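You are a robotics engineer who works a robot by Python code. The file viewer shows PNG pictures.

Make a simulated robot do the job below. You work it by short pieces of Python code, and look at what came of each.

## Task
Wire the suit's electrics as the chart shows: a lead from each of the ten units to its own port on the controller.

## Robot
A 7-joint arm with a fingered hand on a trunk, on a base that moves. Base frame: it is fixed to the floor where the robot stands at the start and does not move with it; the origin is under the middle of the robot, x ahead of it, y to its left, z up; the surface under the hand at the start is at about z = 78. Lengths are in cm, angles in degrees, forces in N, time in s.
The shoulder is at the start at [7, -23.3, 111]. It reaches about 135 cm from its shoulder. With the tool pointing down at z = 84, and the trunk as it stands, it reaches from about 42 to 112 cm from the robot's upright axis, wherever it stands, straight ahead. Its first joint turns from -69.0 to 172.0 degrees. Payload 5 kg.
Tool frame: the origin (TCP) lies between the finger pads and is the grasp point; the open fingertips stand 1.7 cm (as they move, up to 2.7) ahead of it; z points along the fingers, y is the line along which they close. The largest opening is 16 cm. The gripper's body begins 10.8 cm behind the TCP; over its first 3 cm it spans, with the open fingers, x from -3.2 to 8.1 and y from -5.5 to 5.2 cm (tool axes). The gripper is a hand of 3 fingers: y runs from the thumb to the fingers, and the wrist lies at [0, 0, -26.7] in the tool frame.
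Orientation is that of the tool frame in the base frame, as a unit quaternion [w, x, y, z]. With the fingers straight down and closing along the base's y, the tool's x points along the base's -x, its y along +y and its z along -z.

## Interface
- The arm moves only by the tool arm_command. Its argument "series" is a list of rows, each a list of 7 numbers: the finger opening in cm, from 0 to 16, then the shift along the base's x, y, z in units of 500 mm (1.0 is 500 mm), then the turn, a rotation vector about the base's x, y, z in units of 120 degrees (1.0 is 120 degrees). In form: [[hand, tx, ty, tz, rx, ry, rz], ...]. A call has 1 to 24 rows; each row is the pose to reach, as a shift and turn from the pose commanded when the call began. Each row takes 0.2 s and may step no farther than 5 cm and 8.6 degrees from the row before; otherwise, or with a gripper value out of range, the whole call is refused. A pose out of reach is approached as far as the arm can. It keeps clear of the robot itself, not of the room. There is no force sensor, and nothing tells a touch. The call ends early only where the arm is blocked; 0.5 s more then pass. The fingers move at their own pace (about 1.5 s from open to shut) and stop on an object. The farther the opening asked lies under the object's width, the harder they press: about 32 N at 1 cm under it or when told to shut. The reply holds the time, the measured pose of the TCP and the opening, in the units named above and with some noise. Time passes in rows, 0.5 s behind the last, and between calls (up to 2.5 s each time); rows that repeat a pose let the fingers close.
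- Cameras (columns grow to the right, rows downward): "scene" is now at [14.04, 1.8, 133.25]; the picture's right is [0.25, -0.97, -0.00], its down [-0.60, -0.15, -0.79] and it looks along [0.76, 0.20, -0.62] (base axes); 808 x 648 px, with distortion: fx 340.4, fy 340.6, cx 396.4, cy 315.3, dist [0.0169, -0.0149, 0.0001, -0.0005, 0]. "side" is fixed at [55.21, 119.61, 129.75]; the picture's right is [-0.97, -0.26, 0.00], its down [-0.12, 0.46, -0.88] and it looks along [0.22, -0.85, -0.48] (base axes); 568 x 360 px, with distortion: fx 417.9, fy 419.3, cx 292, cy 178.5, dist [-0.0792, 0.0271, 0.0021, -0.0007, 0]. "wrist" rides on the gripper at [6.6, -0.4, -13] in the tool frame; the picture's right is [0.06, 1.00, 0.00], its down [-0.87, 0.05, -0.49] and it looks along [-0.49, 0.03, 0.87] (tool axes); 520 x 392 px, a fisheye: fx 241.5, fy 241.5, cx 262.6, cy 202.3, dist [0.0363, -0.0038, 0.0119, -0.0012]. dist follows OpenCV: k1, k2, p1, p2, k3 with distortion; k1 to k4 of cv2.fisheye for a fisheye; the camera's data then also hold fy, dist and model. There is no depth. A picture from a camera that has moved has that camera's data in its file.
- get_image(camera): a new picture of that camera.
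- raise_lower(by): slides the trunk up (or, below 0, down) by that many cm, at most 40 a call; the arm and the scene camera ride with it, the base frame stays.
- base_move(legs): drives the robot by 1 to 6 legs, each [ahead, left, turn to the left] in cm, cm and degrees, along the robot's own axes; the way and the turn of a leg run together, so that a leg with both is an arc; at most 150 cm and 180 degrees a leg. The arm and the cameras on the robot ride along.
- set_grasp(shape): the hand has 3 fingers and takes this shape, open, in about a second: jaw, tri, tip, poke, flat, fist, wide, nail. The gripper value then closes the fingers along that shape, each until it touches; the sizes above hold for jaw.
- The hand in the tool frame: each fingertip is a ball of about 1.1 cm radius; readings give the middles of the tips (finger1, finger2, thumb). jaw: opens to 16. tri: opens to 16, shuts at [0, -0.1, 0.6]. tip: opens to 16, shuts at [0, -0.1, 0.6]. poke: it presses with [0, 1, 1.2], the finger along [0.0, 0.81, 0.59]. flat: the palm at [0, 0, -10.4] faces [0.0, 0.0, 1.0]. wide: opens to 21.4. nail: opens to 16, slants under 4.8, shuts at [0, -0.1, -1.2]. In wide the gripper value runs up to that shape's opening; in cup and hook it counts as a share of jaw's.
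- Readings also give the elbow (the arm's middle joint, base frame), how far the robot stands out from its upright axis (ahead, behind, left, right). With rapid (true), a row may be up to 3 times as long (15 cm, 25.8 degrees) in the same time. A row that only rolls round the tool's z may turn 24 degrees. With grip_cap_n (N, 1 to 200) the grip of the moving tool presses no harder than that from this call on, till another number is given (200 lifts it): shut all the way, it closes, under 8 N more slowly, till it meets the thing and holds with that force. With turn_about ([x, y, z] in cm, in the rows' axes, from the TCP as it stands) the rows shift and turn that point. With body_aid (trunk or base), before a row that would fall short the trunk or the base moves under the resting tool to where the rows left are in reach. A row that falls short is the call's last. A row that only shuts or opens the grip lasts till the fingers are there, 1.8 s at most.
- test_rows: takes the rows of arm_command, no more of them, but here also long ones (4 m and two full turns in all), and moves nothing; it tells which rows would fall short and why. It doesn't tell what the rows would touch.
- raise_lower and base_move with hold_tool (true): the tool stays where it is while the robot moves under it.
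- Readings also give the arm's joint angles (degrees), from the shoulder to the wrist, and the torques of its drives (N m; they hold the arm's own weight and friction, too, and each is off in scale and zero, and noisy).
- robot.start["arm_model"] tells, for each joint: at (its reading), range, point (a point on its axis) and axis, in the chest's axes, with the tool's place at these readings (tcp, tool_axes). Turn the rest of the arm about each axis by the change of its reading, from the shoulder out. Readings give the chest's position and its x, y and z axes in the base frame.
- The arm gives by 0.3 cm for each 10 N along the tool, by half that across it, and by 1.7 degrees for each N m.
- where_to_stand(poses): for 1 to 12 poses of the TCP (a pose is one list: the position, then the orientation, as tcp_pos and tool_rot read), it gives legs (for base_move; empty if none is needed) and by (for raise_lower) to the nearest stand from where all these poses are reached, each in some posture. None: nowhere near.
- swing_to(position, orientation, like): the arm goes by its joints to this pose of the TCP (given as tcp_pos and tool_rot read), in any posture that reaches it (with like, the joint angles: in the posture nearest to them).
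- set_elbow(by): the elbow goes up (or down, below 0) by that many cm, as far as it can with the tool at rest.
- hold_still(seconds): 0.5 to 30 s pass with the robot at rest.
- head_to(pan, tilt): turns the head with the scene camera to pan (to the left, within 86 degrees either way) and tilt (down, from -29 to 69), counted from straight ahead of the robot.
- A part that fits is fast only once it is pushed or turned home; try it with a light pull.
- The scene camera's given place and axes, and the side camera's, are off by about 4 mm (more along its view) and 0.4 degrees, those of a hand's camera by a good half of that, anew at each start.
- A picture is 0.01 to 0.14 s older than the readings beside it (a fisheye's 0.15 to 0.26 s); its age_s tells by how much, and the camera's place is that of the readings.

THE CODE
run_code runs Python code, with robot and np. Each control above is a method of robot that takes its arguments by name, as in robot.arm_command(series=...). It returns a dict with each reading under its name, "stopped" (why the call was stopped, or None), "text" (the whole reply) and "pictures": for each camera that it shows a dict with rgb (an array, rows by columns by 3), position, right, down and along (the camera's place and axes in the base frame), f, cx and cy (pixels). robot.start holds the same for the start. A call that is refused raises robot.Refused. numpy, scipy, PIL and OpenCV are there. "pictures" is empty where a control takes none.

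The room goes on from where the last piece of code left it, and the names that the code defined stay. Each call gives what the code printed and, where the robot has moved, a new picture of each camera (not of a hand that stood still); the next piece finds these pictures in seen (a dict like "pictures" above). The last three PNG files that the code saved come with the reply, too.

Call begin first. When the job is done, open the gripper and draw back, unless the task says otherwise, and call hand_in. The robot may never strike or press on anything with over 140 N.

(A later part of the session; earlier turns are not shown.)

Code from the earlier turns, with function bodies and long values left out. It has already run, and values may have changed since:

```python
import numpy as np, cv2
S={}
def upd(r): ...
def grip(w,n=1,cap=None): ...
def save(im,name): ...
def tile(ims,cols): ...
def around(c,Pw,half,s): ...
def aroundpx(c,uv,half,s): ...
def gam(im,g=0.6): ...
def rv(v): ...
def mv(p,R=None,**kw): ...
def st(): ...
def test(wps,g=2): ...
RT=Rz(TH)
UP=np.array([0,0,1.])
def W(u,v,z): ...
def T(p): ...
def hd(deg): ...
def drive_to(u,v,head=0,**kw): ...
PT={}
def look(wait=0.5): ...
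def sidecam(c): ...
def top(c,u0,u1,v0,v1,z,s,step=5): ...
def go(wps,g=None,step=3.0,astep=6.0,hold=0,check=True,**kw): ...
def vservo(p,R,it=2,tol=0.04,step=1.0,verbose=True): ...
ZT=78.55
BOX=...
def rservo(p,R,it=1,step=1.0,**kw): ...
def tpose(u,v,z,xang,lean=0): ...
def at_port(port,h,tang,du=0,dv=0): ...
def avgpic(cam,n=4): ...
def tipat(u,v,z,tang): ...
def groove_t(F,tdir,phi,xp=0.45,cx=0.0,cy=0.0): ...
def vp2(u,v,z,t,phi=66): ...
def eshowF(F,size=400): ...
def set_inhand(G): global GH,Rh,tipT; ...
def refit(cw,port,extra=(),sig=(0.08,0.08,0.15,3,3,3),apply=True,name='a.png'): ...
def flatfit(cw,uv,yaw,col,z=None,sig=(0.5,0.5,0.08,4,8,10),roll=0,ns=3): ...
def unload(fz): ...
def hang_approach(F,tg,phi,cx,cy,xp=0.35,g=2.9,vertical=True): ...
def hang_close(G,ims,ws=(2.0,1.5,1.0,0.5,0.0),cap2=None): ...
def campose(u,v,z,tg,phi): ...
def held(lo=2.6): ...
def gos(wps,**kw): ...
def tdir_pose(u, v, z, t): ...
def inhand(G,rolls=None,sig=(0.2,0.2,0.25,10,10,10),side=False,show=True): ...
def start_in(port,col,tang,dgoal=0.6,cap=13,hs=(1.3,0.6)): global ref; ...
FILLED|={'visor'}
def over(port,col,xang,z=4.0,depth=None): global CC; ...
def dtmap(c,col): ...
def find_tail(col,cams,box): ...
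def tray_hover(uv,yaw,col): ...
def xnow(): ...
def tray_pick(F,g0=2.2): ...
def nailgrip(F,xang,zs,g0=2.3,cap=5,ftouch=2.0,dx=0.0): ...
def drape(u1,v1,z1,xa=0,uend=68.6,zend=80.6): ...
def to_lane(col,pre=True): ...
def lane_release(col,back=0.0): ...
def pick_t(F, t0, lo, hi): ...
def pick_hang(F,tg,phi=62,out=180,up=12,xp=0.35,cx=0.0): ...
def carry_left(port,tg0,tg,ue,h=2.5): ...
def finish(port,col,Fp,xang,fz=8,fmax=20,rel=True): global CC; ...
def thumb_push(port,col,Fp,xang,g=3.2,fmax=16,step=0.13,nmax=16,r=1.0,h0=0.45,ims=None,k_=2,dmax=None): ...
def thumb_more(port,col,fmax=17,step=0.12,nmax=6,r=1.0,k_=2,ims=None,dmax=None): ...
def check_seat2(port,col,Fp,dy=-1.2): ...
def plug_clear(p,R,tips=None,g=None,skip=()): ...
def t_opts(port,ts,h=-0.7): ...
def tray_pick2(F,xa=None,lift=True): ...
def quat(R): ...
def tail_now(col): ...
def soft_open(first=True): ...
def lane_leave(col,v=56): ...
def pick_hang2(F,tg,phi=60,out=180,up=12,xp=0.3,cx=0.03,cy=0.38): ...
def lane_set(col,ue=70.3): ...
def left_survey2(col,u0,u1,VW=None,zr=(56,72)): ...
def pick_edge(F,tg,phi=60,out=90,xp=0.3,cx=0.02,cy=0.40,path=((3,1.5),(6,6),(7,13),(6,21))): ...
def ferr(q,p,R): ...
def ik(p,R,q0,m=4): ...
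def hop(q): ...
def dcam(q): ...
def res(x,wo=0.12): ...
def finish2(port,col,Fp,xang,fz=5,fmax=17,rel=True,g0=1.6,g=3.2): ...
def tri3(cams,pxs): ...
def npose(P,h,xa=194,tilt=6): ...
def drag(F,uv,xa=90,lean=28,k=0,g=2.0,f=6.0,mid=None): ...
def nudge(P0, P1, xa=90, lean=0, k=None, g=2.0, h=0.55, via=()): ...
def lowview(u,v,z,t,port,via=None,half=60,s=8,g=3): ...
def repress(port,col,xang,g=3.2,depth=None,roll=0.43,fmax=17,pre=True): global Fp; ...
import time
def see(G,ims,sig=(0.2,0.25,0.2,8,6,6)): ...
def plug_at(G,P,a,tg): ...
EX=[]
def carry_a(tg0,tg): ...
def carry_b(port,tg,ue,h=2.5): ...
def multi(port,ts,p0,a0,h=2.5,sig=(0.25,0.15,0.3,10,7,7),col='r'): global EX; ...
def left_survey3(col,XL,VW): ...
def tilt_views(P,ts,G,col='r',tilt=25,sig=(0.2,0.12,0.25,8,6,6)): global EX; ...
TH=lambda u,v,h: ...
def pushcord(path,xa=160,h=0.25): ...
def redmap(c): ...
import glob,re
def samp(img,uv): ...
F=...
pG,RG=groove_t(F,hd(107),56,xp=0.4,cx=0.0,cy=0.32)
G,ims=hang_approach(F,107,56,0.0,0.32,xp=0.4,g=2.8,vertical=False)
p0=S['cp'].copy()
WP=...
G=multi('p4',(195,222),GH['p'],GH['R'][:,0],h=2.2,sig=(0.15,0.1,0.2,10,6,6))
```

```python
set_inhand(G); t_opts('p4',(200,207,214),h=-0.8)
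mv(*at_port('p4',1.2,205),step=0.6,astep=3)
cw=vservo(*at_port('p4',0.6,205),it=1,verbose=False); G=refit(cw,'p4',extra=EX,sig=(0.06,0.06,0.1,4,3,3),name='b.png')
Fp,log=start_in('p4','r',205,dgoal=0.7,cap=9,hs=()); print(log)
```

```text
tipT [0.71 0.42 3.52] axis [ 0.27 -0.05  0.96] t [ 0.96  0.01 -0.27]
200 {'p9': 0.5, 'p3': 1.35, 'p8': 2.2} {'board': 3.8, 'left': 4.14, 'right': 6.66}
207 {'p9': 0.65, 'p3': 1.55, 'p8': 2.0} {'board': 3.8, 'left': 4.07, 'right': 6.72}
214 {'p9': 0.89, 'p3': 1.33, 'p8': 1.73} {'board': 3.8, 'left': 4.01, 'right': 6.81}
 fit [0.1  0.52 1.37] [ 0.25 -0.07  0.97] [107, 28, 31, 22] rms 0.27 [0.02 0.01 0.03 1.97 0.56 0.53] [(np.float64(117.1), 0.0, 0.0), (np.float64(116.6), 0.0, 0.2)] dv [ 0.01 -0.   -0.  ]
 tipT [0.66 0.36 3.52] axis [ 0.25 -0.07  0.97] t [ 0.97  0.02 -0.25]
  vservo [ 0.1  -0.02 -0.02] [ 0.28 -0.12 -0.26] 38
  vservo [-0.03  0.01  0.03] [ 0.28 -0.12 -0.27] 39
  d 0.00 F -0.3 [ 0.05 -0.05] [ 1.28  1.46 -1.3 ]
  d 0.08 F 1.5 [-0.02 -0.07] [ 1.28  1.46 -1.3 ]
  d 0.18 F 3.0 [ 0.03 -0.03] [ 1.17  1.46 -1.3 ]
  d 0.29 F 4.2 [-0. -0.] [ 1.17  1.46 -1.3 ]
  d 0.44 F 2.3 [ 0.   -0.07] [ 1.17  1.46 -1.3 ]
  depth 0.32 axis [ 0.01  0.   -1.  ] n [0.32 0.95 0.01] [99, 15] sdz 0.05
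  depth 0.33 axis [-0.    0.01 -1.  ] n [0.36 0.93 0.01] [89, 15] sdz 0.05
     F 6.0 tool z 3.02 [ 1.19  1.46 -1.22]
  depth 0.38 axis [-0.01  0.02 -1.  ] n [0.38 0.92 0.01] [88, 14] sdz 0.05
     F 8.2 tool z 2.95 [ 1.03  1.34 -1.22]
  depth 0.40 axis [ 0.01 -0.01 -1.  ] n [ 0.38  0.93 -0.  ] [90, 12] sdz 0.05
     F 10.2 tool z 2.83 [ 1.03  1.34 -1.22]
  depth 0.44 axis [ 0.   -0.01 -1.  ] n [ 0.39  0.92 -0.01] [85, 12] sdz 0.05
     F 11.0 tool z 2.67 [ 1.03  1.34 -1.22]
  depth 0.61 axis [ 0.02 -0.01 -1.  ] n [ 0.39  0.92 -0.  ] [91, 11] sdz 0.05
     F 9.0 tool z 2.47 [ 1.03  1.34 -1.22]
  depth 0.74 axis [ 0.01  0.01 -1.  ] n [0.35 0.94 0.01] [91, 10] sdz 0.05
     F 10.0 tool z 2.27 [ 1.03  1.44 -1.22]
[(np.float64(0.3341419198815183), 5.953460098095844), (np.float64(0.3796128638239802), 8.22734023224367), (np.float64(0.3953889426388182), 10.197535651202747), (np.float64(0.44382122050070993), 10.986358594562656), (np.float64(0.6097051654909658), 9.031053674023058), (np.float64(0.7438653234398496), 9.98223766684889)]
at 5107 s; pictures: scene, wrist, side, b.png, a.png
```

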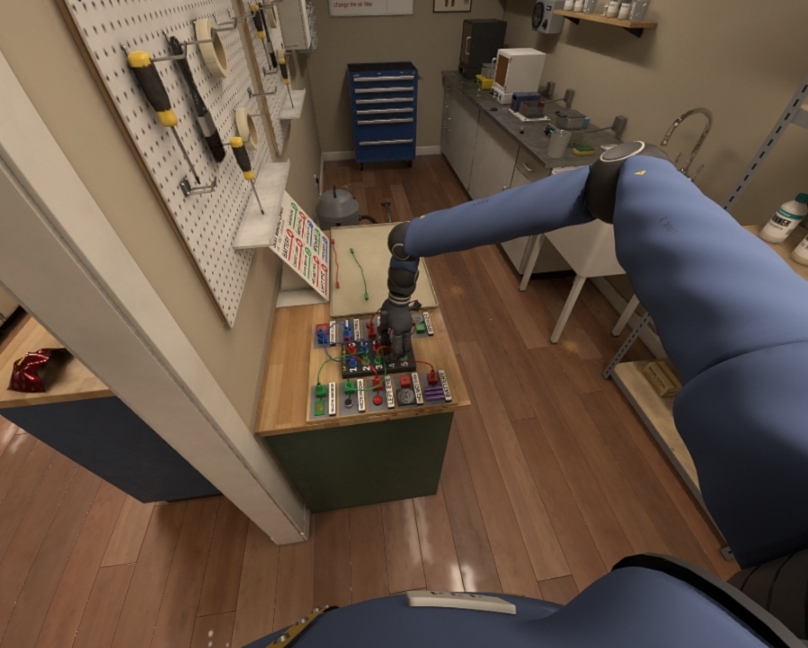

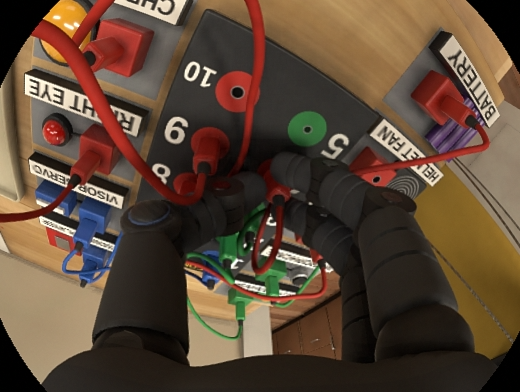

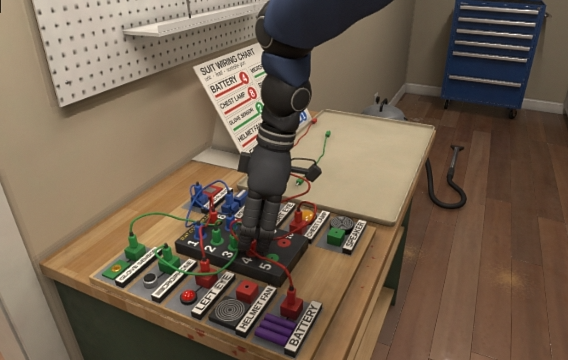

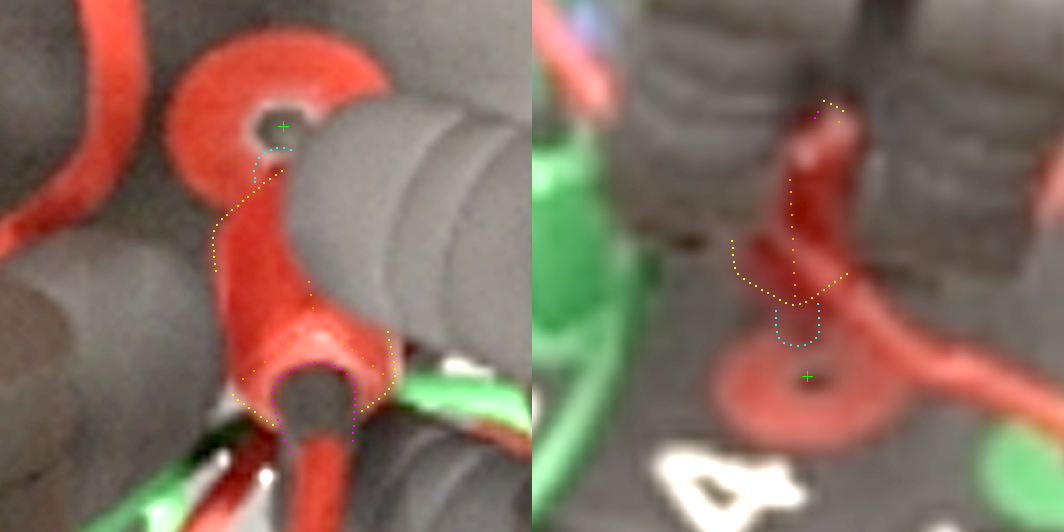

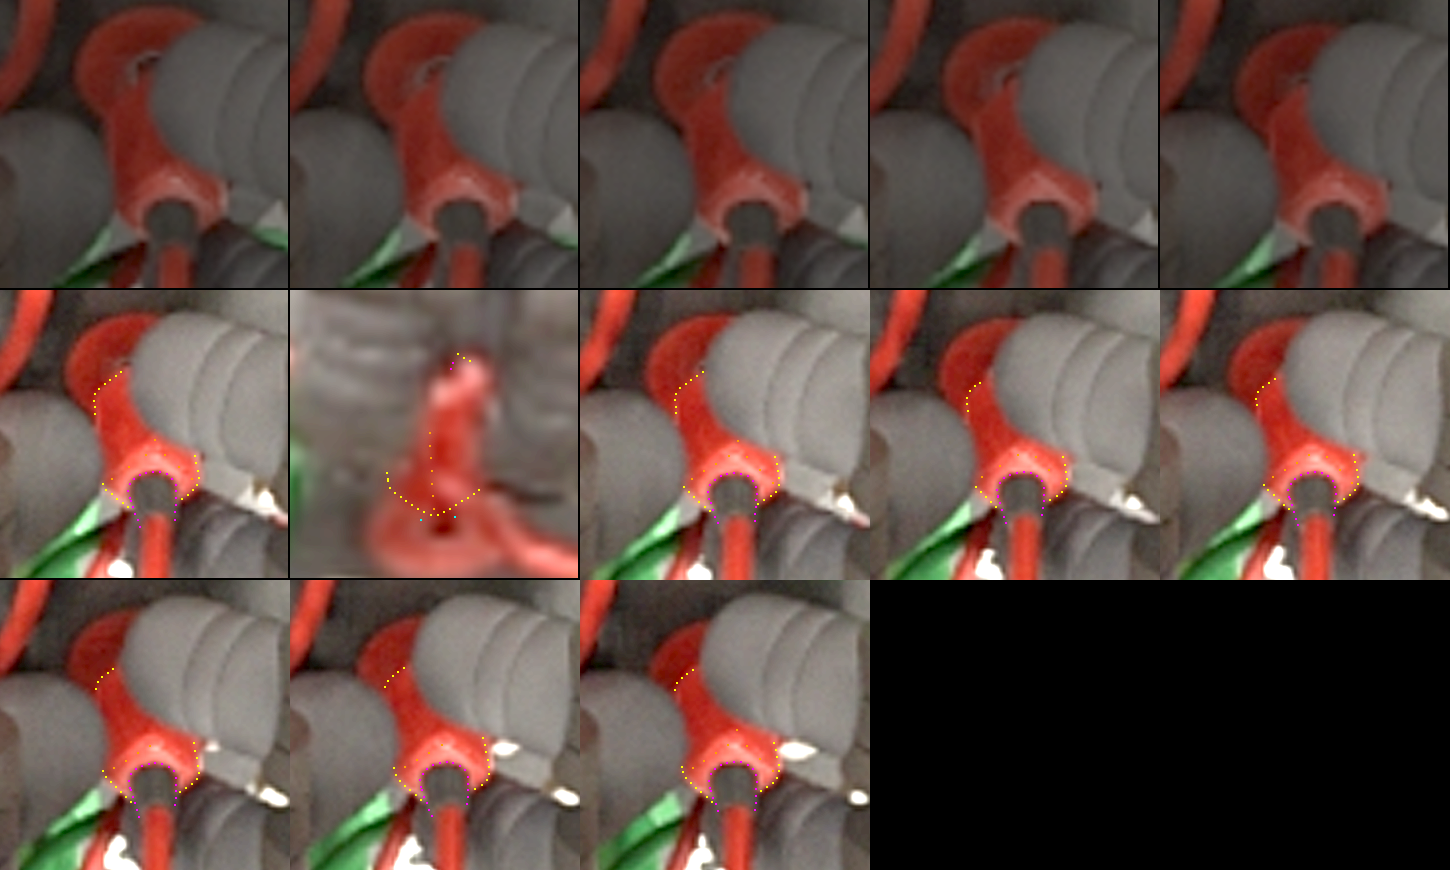

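```python
unload(10); grip(0.75,1,cap=5); grip(1.4,2); mv(S['cp']+S['cR'][:,1]*0.25); print(S['tips'][:,1])
mv(S['cp']+UP*1.5,step=0.5); mv(S['cp']+UP*1.7,step=0.6,g=1.8)
F_,log=finish2('p4','r',Fp,215,rel=False,fmax=17)
```

```text
[ 1.03  1.44 -1.22]
  depth 0.84 axis [-0.03 -0.02 -1.  ] n [ 0.24  0.97 -0.03] [85, 54] sdz 0.05
  depth 0.86 axis [-0.03 -0.03 -1.  ] n [ 0.4   0.92 -0.03] [85, 53] sdz 0.05
  depth 0.84 axis [-0.02 -0.03 -1.  ] n [ 0.11  0.99 -0.03] [87, 54] sdz 0.05
  d 0.33 F 1.1 [0.13 0.08] [-0.02 -2.79  0.38]
  d 0.43 F 2.8 [0.11 0.09] [-0.02 -2.79  0.38]
  d 0.56 F 5.7 [0.13 0.01] [-0.04 -2.8   0.42]
  d 0.70 F 6.1 [ 0.   -0.04] [ 0.03 -2.77  0.52]
  d 0.67 F 7.8 [-0.06  0.01] [ 0.03 -2.73  0.44]
  d 0.80 F 11.8 [0.02 0.07] [-0.04 -2.66  0.49]
  d 0.77 F 14.0 [0.03 0.05] [-0.04 -2.66  0.49]
  d 0.77 F 13.5 [-0.03 -0.02] [ 0.03 -2.69  0.4 ]
  d 0.75 F 16.7 [ 0.01 -0.07] [ 0.03 -2.69  0.4 ]
  d 0.83 F 20.1 [0.02 0.01] [-0.01 -2.57  0.46]
  depth 0.86 axis [ 0.01  0.02 -1.  ] n [0.2  0.98 0.02] [108, 17] sdz 0.08
  depth 0.92 axis [ 0.    0.02 -1.  ] n [0.26 0.96 0.02] [105, 17] sdz 0.08
  depth 0.88 axis [ 0.    0.02 -1.  ] n [ 0.99 -0.14  0.  ] [107, 18] sdz 0.07
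[75, 67, 70]
at 5133 s; pictures: scene, wrist, side, a.png, b.png
```

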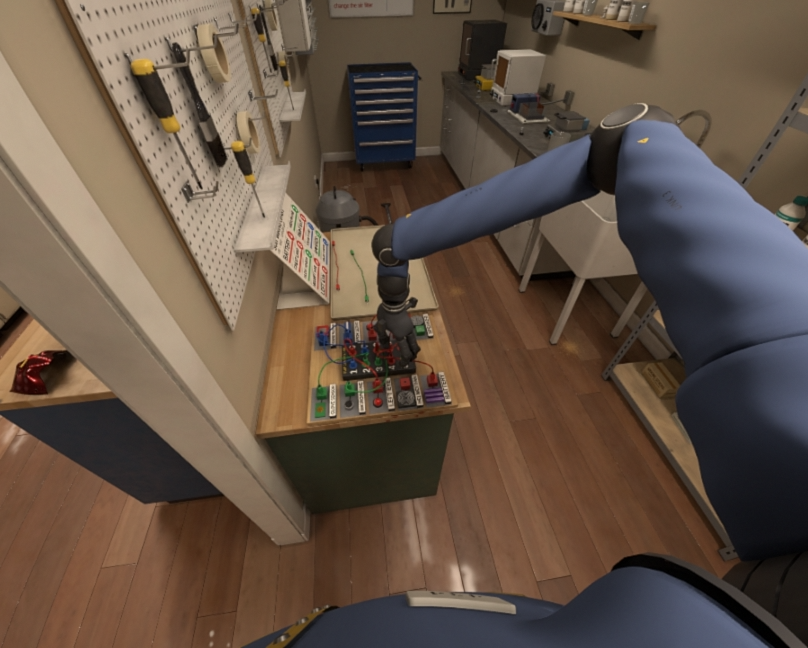

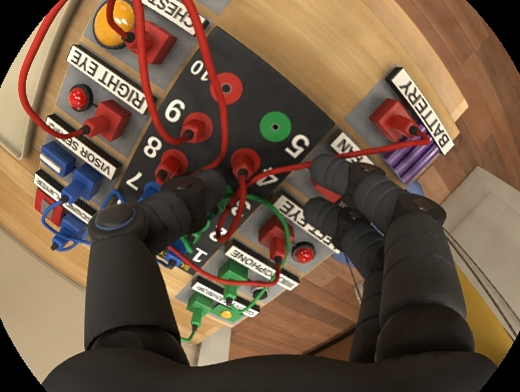

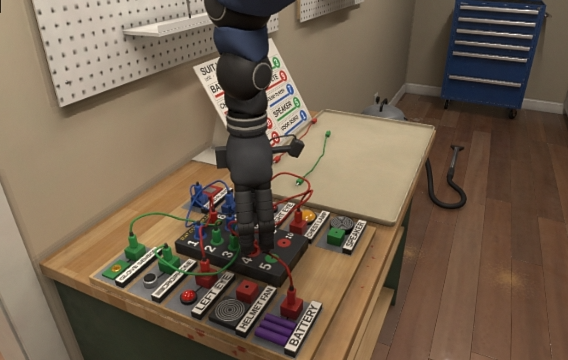

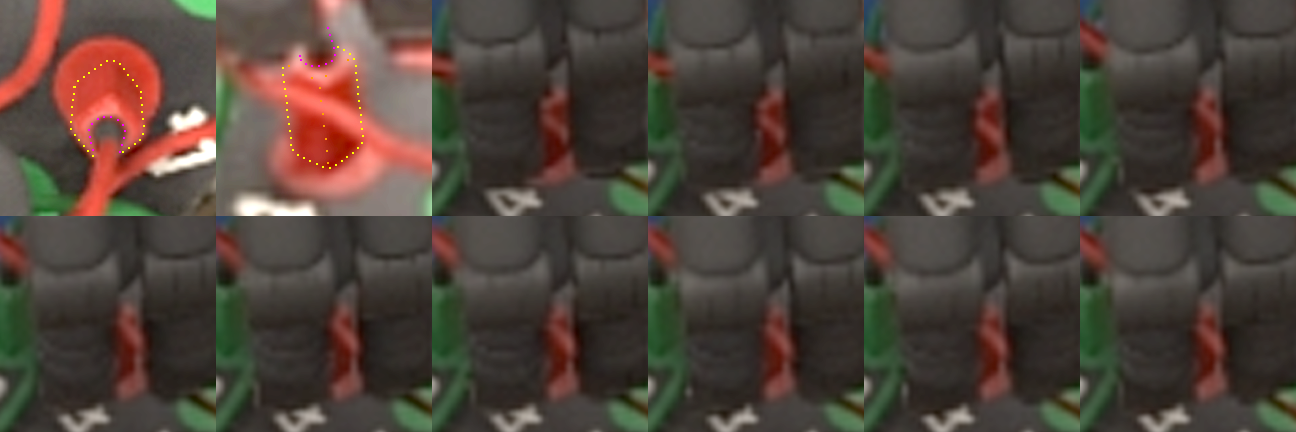

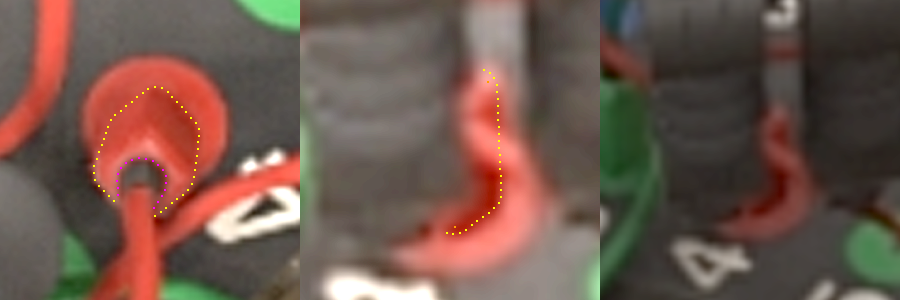

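```python
FILLED.add('p4')
mv(S['cp']+UP*6,step=1.0); mv(S['cp']+UP*7,step=1.5,g=3)
cw=lowview(50.5,76,83.7,178,'p4',via=[vp2(58,77,103,178,50)],half=75,s=6)
save(tile([gam(around(cw,W(*PT[n])+UP*1.3,32,6),0.6)[::-1,::-1] for n in ('p4','batt','p9','chest','p8','leye')],3),'a.png'); print(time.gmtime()[3:5])
```

```text
1.62 {'p4': 2.75, 'batt': 3.28, 'p9': 3.83}
(11, 17)
at 5145 s; pictures: scene, wrist, side, a.png
```

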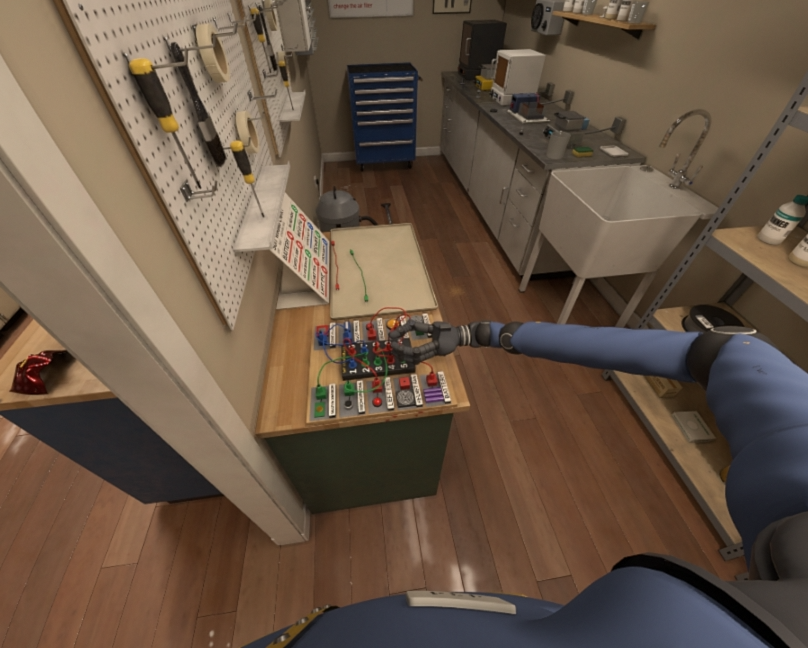

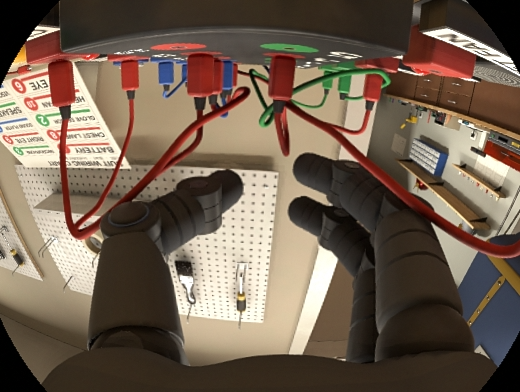

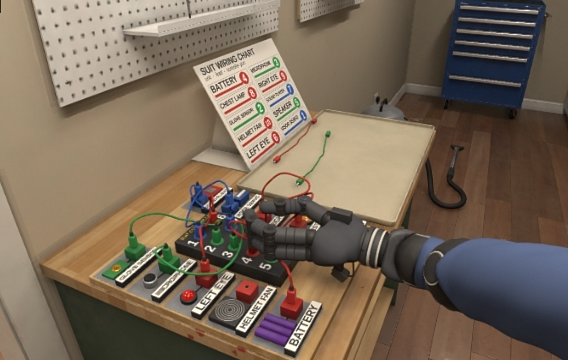

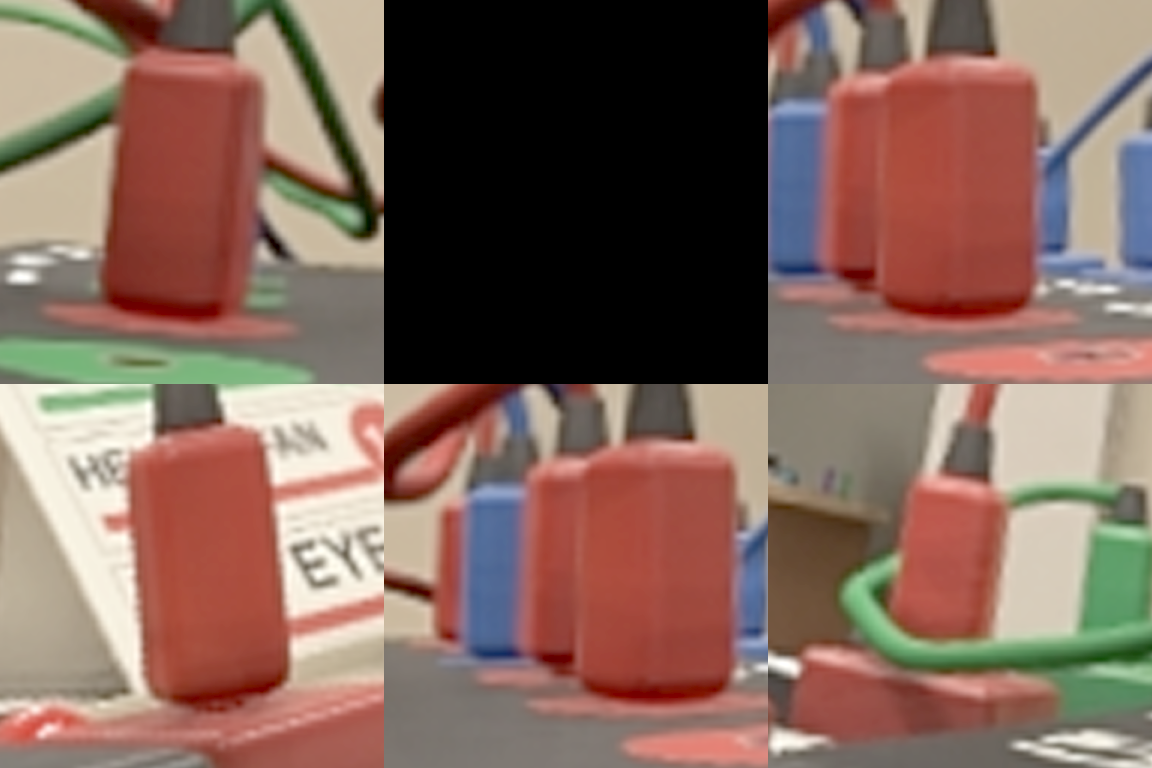

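```python
gos([campose(50.5,76,91,178,6),vp2(55,77,103,175,50),tpose(62,72,107,140)],step=2,astep=4,g=3)
drive_to(70,132.5,-90,hold_tool=True); S['off']=np.zeros(3)
gos([tpose(66,48,104,170),tpose(76,38,90,180)],step=2,astep=4,g=7); cw=look(0.8); st()
Fr=flatfit(cw,(80.7,35.3),90,'r',sig=(0.4,0.4,0.06,4,6,10),ns=3)
save(top(cw,72,86,29,43,ZT+0.6,55),'a.png')
```

```text
Traceback (most recent call last):
  File "code459", line 2, in <module>
    drive_to(70,132.5,-90,hold_tool=True); S['off']=np.zeros(3)
    ~~~~~~~~^^^^^^^^^^^^^^^^^^^^^^^^^^^^^
  File "code10", line 4, in drive_to
    x,y,h=S['r']['robot x, y, heading']; tgt=W(u,v,0); d=Rz(-h)@(tgt-np.array([x,y,0])); dh=(TH+head-h+180)%360-180
                                                                                             ~~^~~~~
TypeError: unsupported operand type(s) for +: 'function' and 'int'
at 5152 s; pictures: scene, wrist, side
```

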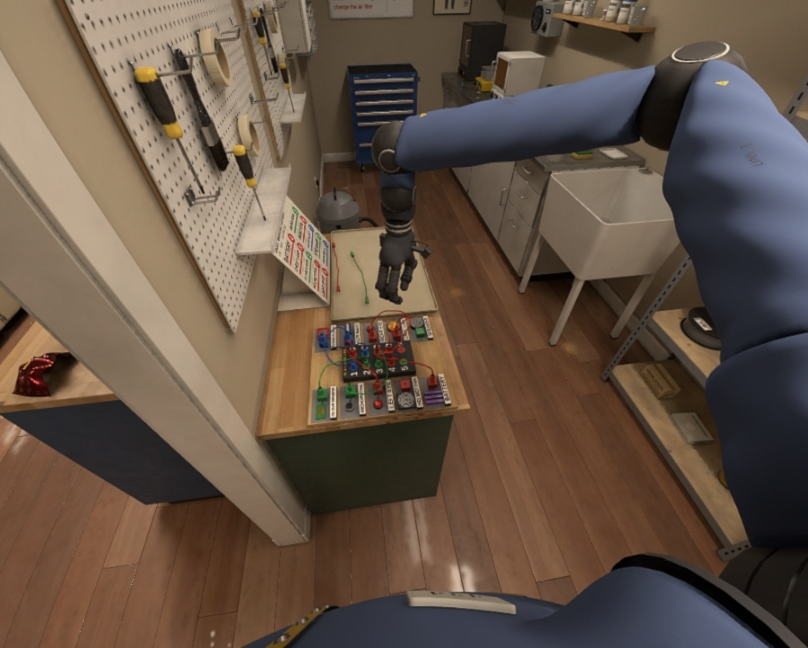

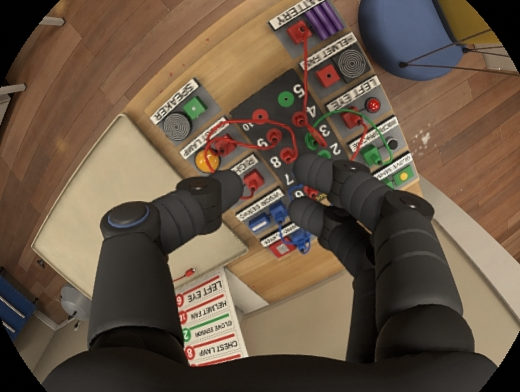

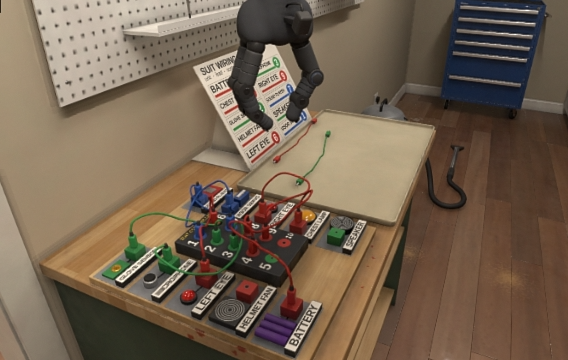

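```python
TH=float(np.degrees(np.arctan2(RT[1,0],RT[0,0]))); print(TH)
import dis,types,builtins
def gl(code):
    s={i.argval for i in dis.get_instructions(code) if i.opname=='LOAD_GLOBAL'}
    for c in code.co_consts:
        if isinstance(c,types.CodeType): s|=gl(c)
    return s
use={}
for n_,f_ in list(globals().items()):
    if isinstance(f_,types.FunctionType) and f_.__globals__ is globals():
        for g_ in gl(f_.__code__): use.setdefault(g_,[]).append(n_)
mine='a p R z t X Z A Q P s i sc tt WP EX V CV RM LW tp q f m nm ax val out ok a0 Pw Fq Fr Fg XL sd px r_ cd cs_ p0 pG RG k w g0 ims VW WV G F cw ref'.split()
print({k_:use[k_] for k_ in mine if k_ in use})
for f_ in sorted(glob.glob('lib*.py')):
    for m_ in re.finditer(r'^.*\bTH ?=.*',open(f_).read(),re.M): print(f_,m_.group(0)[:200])
```

```text
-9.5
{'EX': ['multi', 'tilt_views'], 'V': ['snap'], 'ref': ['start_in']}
at 5152 s; pictures: none, as the robot has not moved
```

```python
drive_to(70,132.5,-90,hold_tool=True); S['off']=np.zeros(3)
gos([tpose(66,48,104,170),tpose(76,38,90,180)],step=2,astep=4,g=7); cw=look(0.8); st()
Fr=flatfit(cw,(80.7,35.3),90,'r',sig=(0.4,0.4,0.06,4,6,10),ns=3)
save(top(cw,72,86,29,43,ZT+0.6,55),'a.png'); print(BOX['tray'])
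```

```text
base [ 69.82 132.85   0.  ] -90.1 tcp [ 61.86  72.06 107.12]
t 5163.6 p [81.33 25.16 90.1 ] err [0.1  0.22 0.1 ] [0.01 0.11 0.1 ] q [  90.8   -1.3 -124.7   53.6  -61.2   20.   -30.2] g 6.93
 flat [80.69 35.31 79.15] yaw 92.1 pitch -1.5 [114] rms 0.24 101.2
(44.8, 83, -9, 53.1, 78, 79.8)
at 5164 s; pictures: scene, wrist, side, a.png
```

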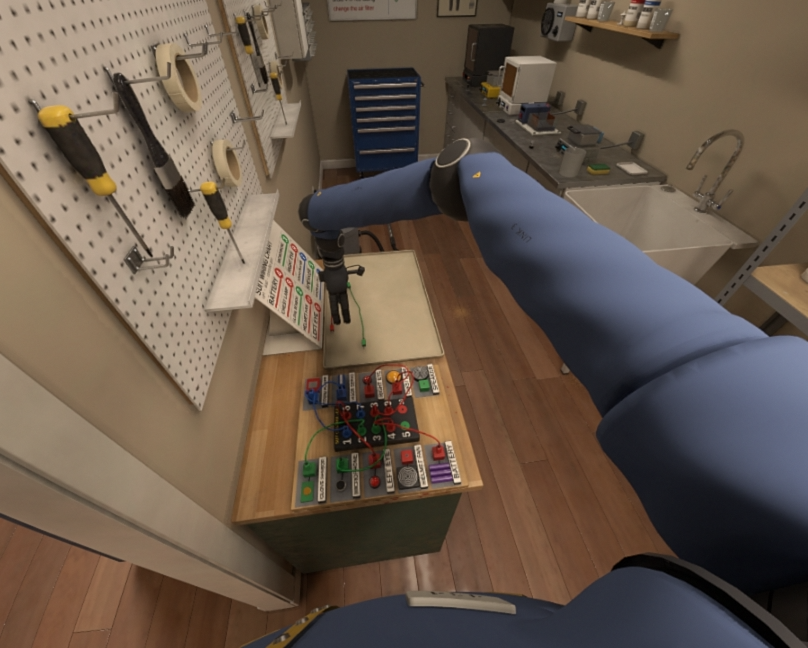

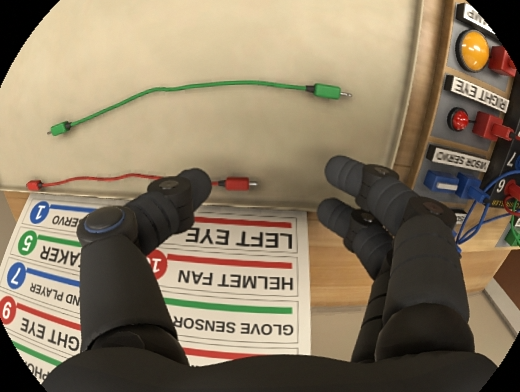

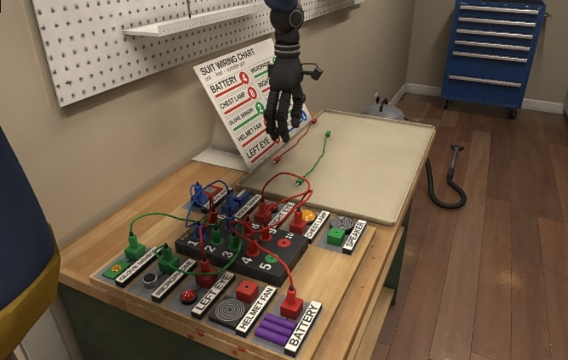

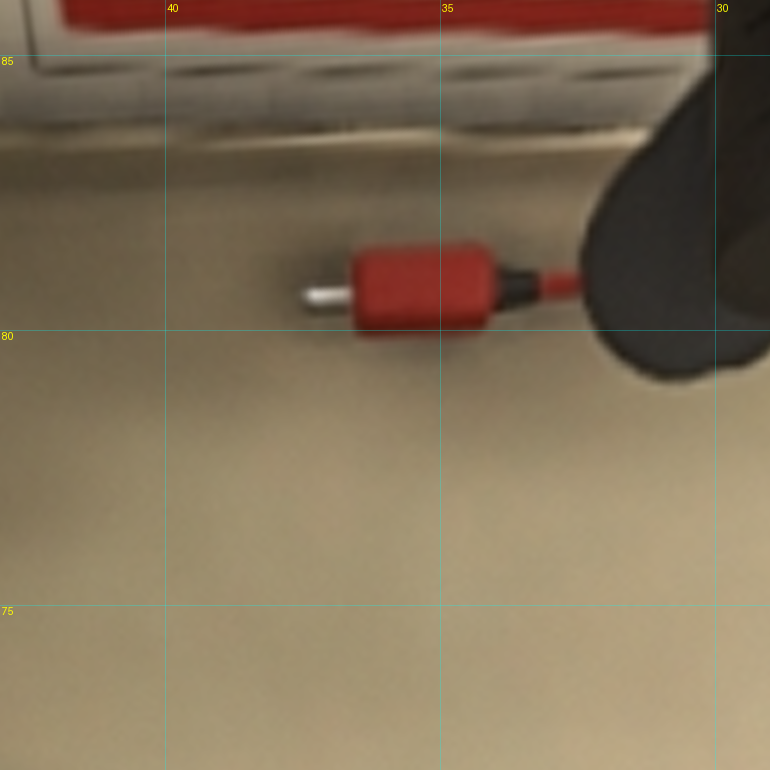

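```python
def nudge2(path,R,k,g=3.0,h=0.45):
    grip(g,2,cap=30); look(); tip=S['tips'][k].copy(); P=lambda q,hh: W(q[0],q[1],ZT+1.2+hh)-R@tip
    print(test([(P(path[0],h),R),(P(path[-1],h),R)]))
    mv(P(path[0],3.5),R,step=1.5,astep=4); rservo(P(path[0],1.6),R,it=1,step=0.8); cw=rservo(P(path[0],h),R,it=1,step=0.4); ims=[gam(aroundpx(cw,(290,195),60,3),0.7)]; p0=S['cp'].copy()
    for q in path[1:]: mv(p0+RT@np.array([q[0]-path[0][0],q[1]-path[0][1],0]),step=0.6); cw=look(); ims.append(gam(aroundpx(cw,(290,195),60,3),0.7))
    mv(S['cp']+UP*4,step=1.0); save(tile(ims,3),'b.png')
R=rv(hd(0)*np.radians(-15))@tpose(0,0,0,180)[1]; print(T(R[:,2]),T(R[:,1]))
assert T(R[:,2])[1]<-0.2
nudge2([(81.7,38.9),(81.7,37.6),(81.0,36.6),(80,35.7),(78,35.1),(76.4,34.8)],R,1)
mv(*tpose(72,37,88,180),step=1.5,g=8); cw=look(0.6); save(top(cw,68,84,27,43,ZT+0.6,45),'a.png')
```

```text
[-0.   -0.26 -0.97] [ 0.    0.97 -0.26]
every row is in reach
fingertips at the last pose, as now bent (base frame): [[78.1, 22.1, 80.2], [81.1, 21.6, 80.2], [78.8, 17.1, 81.6]]
at 5183 s; pictures: scene, wrist, side, b.png, a.png
```

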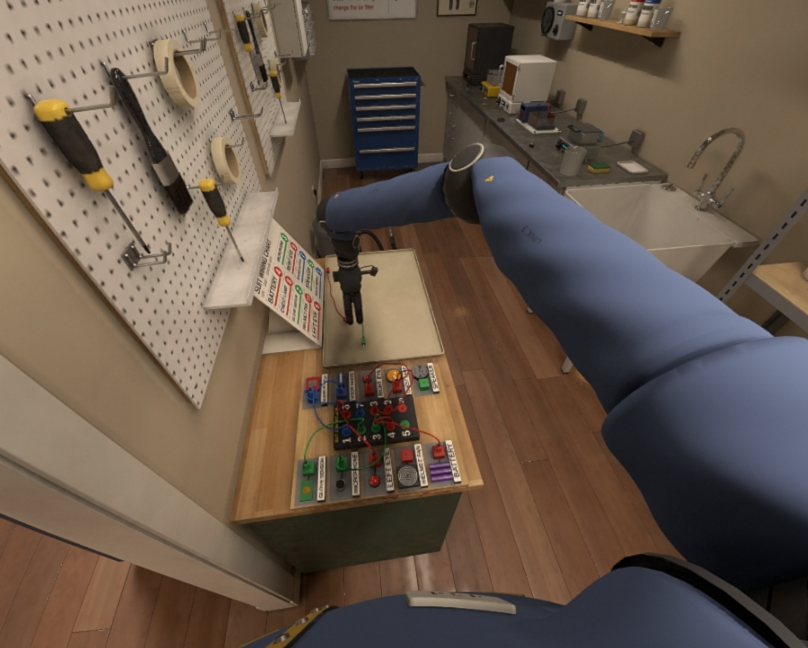

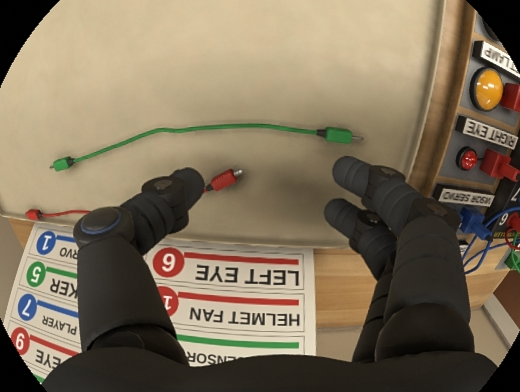

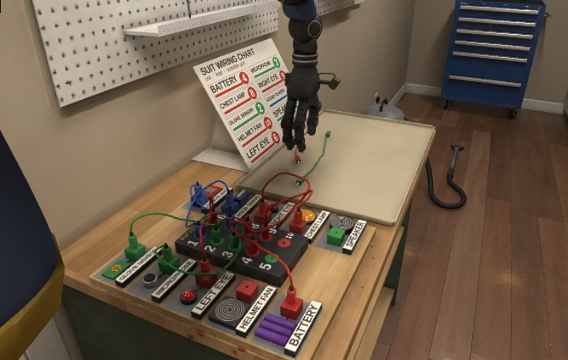

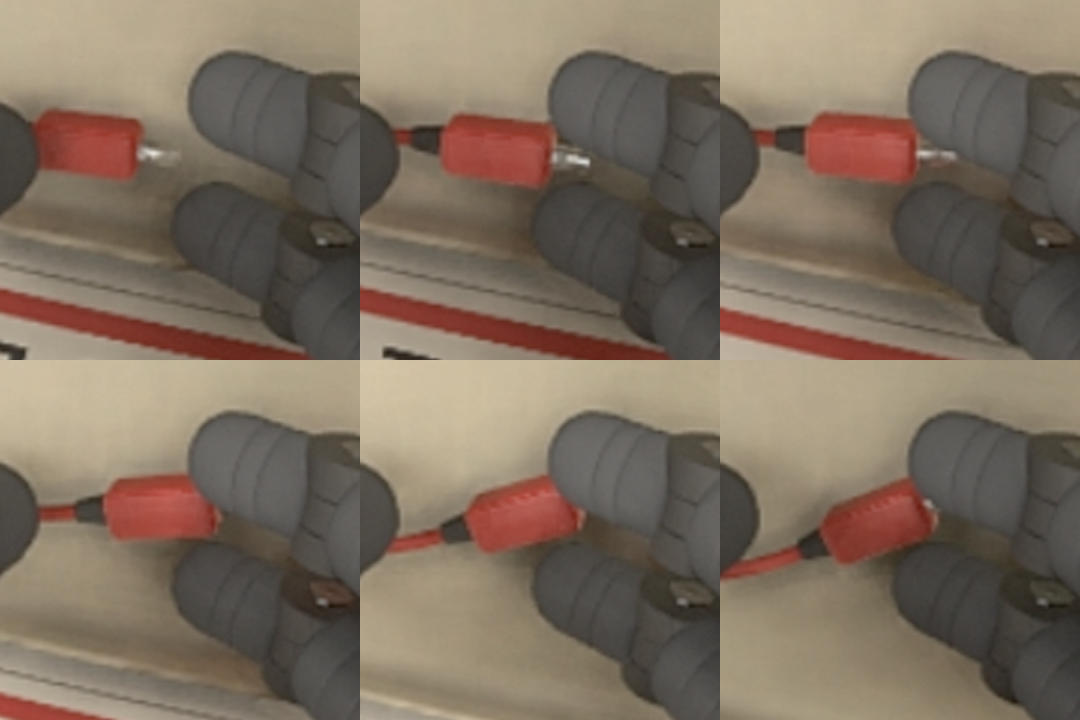

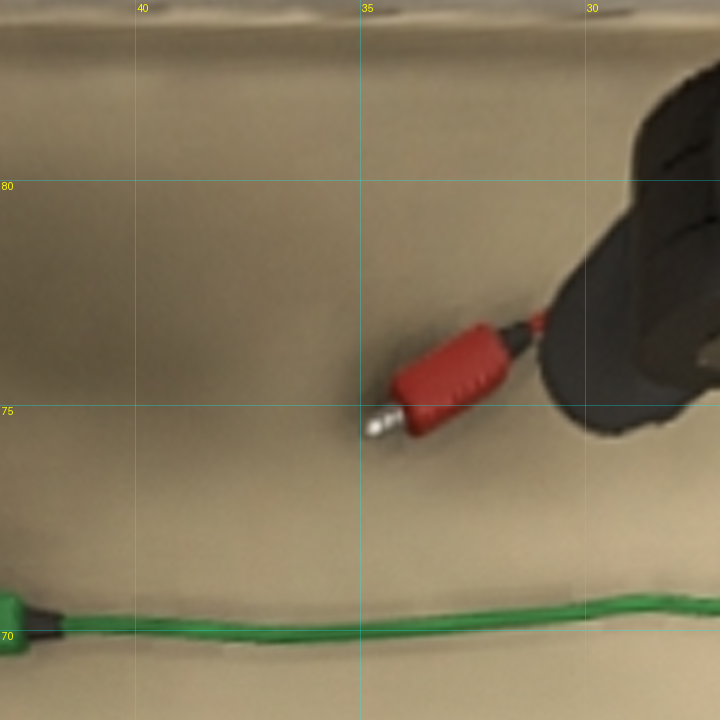

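```python
gos([tpose(71,35,89,122)],step=2,astep=6,g=3.2); upd(robot.set_grasp(shape='nail')); grip(2.3,2)
print(test([tpose(75.5,33,84,122),tpose(75.5,33,78.2,122)]))
mv(*tpose(75.5,33,84.5,122),step=1.5); cw=look(0.8); F=flatfit(cw,(75.55,33.0),122,'r',sig=(0.4,0.5,0.06,4,6,10),ns=4); st()
save(tile([eshowF(F,400)[0],top(cw,70,82,27,39,ZT+0.6,33)],2),'a.png')
LW=[tpose(76,32,90,115),tpose(76,30,101,105),tpose(74,31,111,95),tpose(70,34,114,85),tpose(66,38,113.5,80)]; print(test(LW))
```

```text
every row is in reach
fingertips at the last pose, as now bent (base frame): [[81.3, 22.3, 79.4], [82.5, 19.5, 79.4], [77.8, 19.2, 79.6]]
 flat [75.53 32.88 79.16] yaw 122.3 pitch -0.2 [163] rms 0.16 140.8
t 5191.7 p [79.94 19.64 84.44] err [ 0.03 -0.45 -0.06] [ 0.03 -0.16  0.34] q [  79.5  -12.5 -123.5   18.6  -68.2   25.2    6.9] g 2.33
every row is in reach
fingertips at the last pose, as now bent (base frame): [[74.0, 27.3, 114.7], [73.0, 24.5, 114.7], [69.2, 27.4, 114.8]]
at 5192 s; pictures: scene, wrist, side, a.png
```

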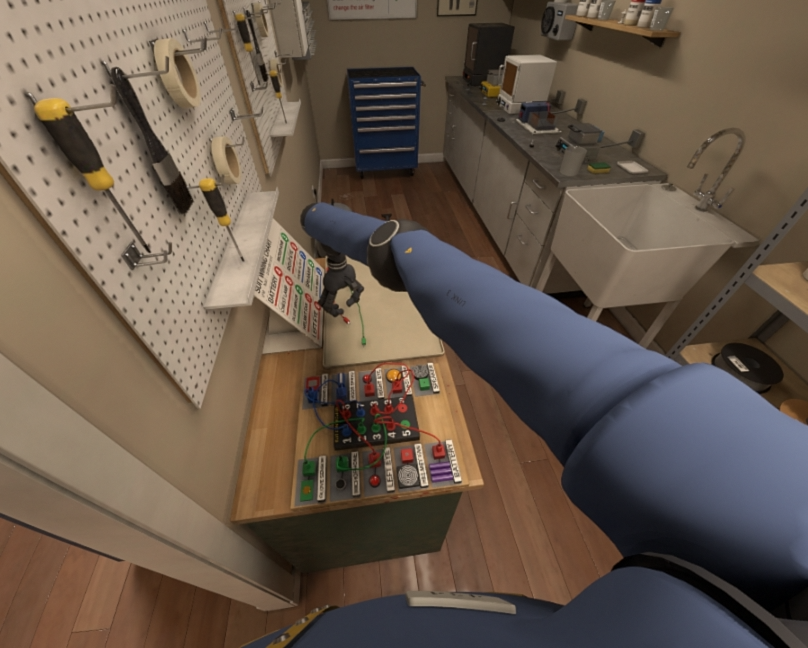

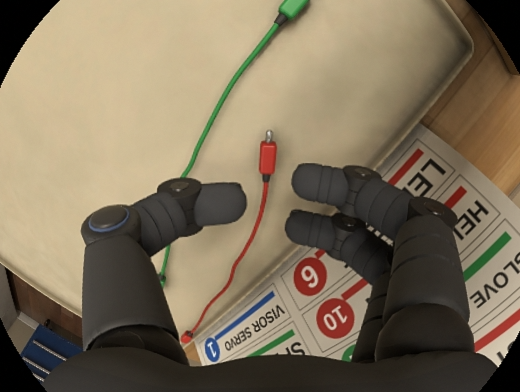

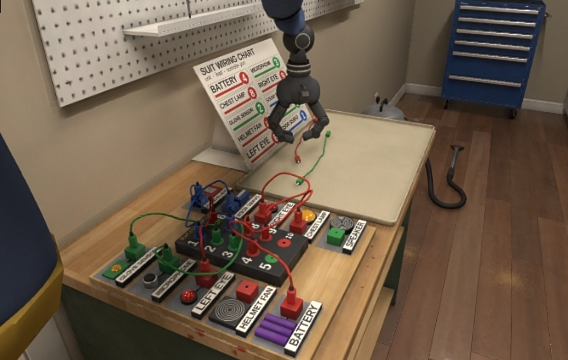

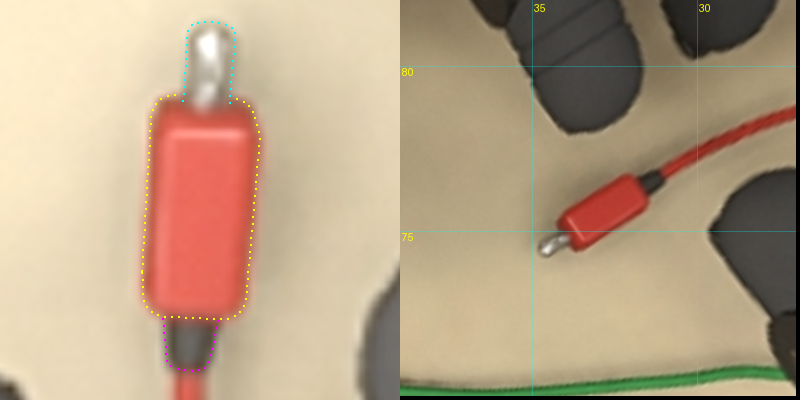

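```python
mv(*tpose(74,36,88,122),step=1.5); drive_to(71,129.8,-90,hold_tool=True); S['off']=np.zeros(3)
mv(*tpose(75.5,33,84.5,122),step=1.5); cw=look(0.8); F=flatfit(cw,(75.55,32.9),122,'r',sig=(0.4,0.5,0.06,4,6,10),ns=4); st()
cw,ims=nailgrip(F,F['yaw'],ZT)
for wp in LW:
    if not held(): break
    go([wp],step=2.0); cw=look(); ims.append(gam(aroundpx(cw,(271,195),45,4),0.7))
print(S['tips'][:,1],held()); save(tile(ims,4),'b.png')
```

```text
base [ 71.14 129.69   0.  ] -89.9 tcp [73.95 36.09 88.16]
 flat [75.5  32.94 79.15] yaw 122.1 pitch -0.4 [149] rms 0.16 124.7
t 5196.5 p [79.92 19.94 84.43] err [ 0.01 -0.15 -0.07] [ 0.16  0.03 -0.07] q [  82.3   -2.6 -114.2   39.5  -68.5   12.7   14.3] g 2.33
 nail k 8 f 2.5 z -0.22 [[1.37, -1.23], [1.48, -1.18], [-1.73, -1.37]] [[1.37, -1.23], [1.48, -1.18], [-1.71, -1.41]]
[ 1.34  1.42 -1.75] True
at 5231 s; pictures: scene, wrist, side, b.png
```

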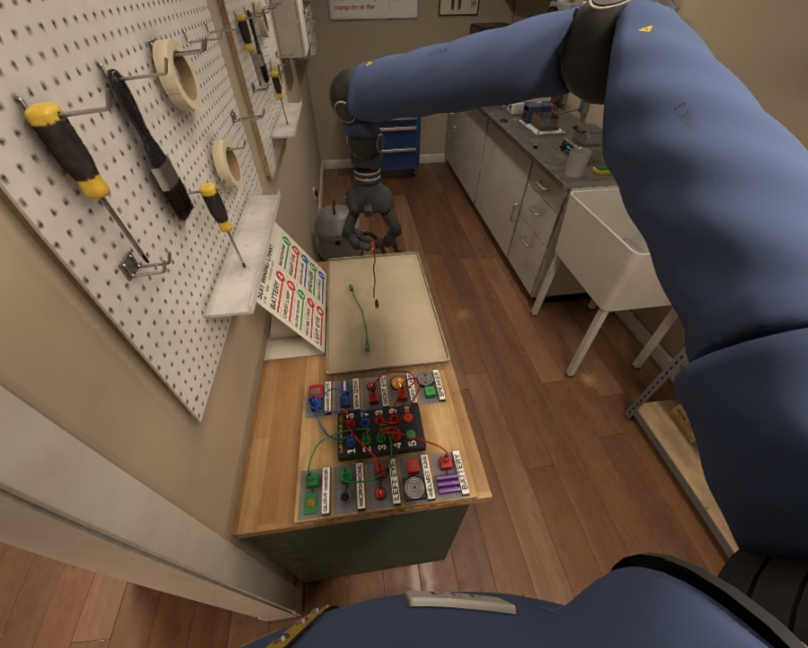

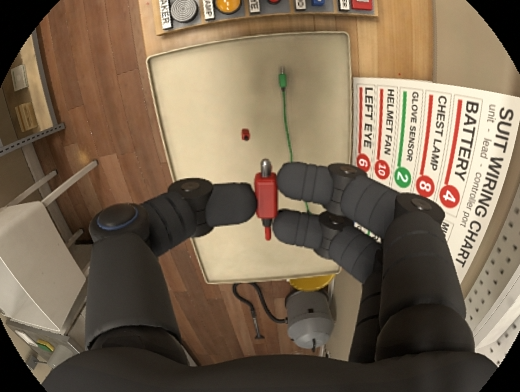

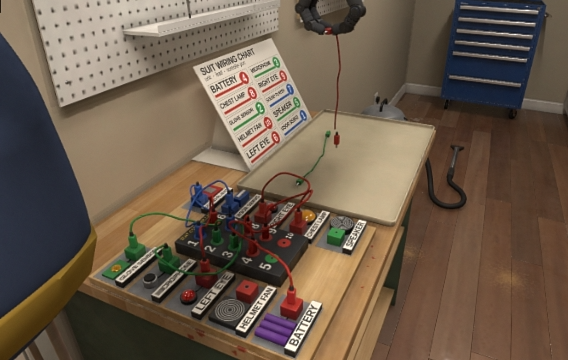

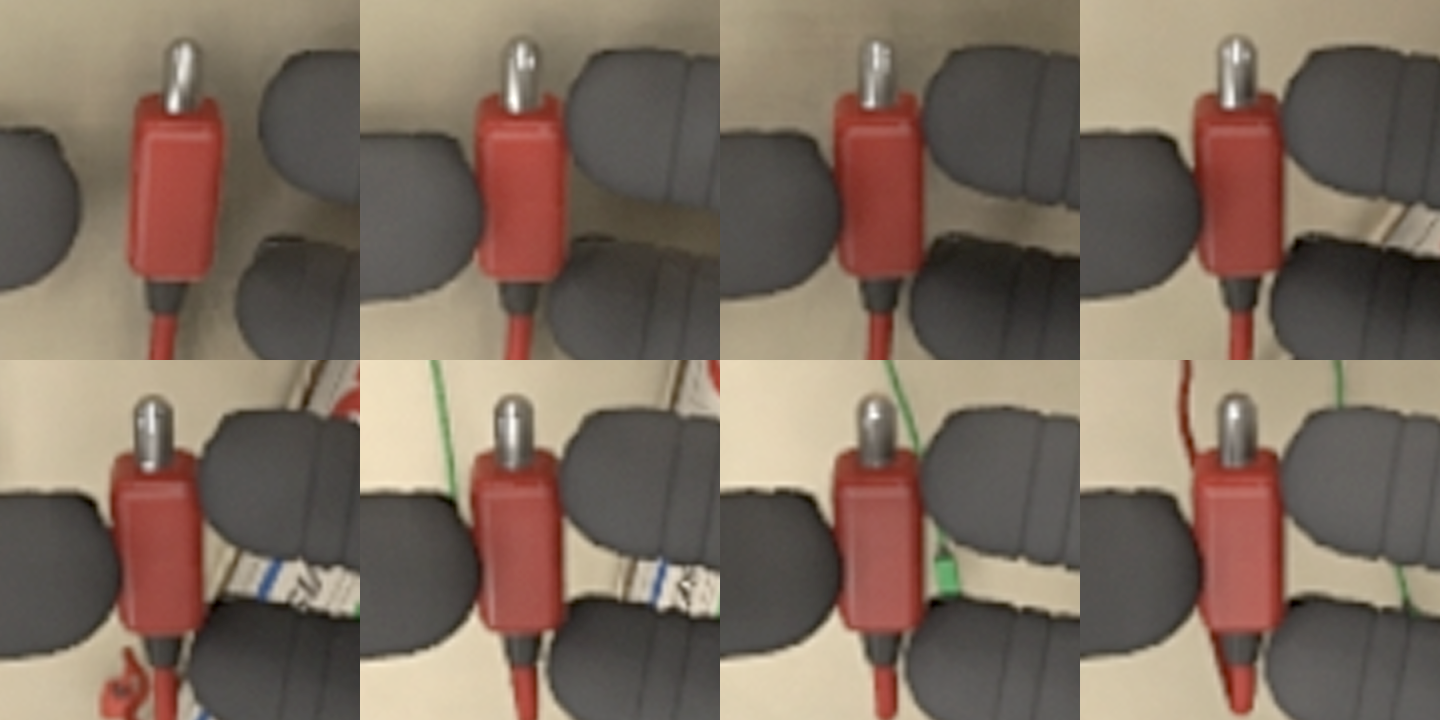

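```python
drive_to(70,137,-90,hold_tool=True); S['off']=np.zeros(3); assert held()
XL=lane_set('r',70.7); print(held())
```

```text
base [ 70.21 136.95   0.  ] -90.0 tcp [ 65.99  37.92 113.49]
 tail [47.08 59.75 90.67] 0.012624986170595154 0.11785113019775792
[ 1.24  0.92 -1.54]
 tail [41.05 56.31 78.14] 0.42 0.43
False
at 5266 s; pictures: scene, wrist, side, a.png
```

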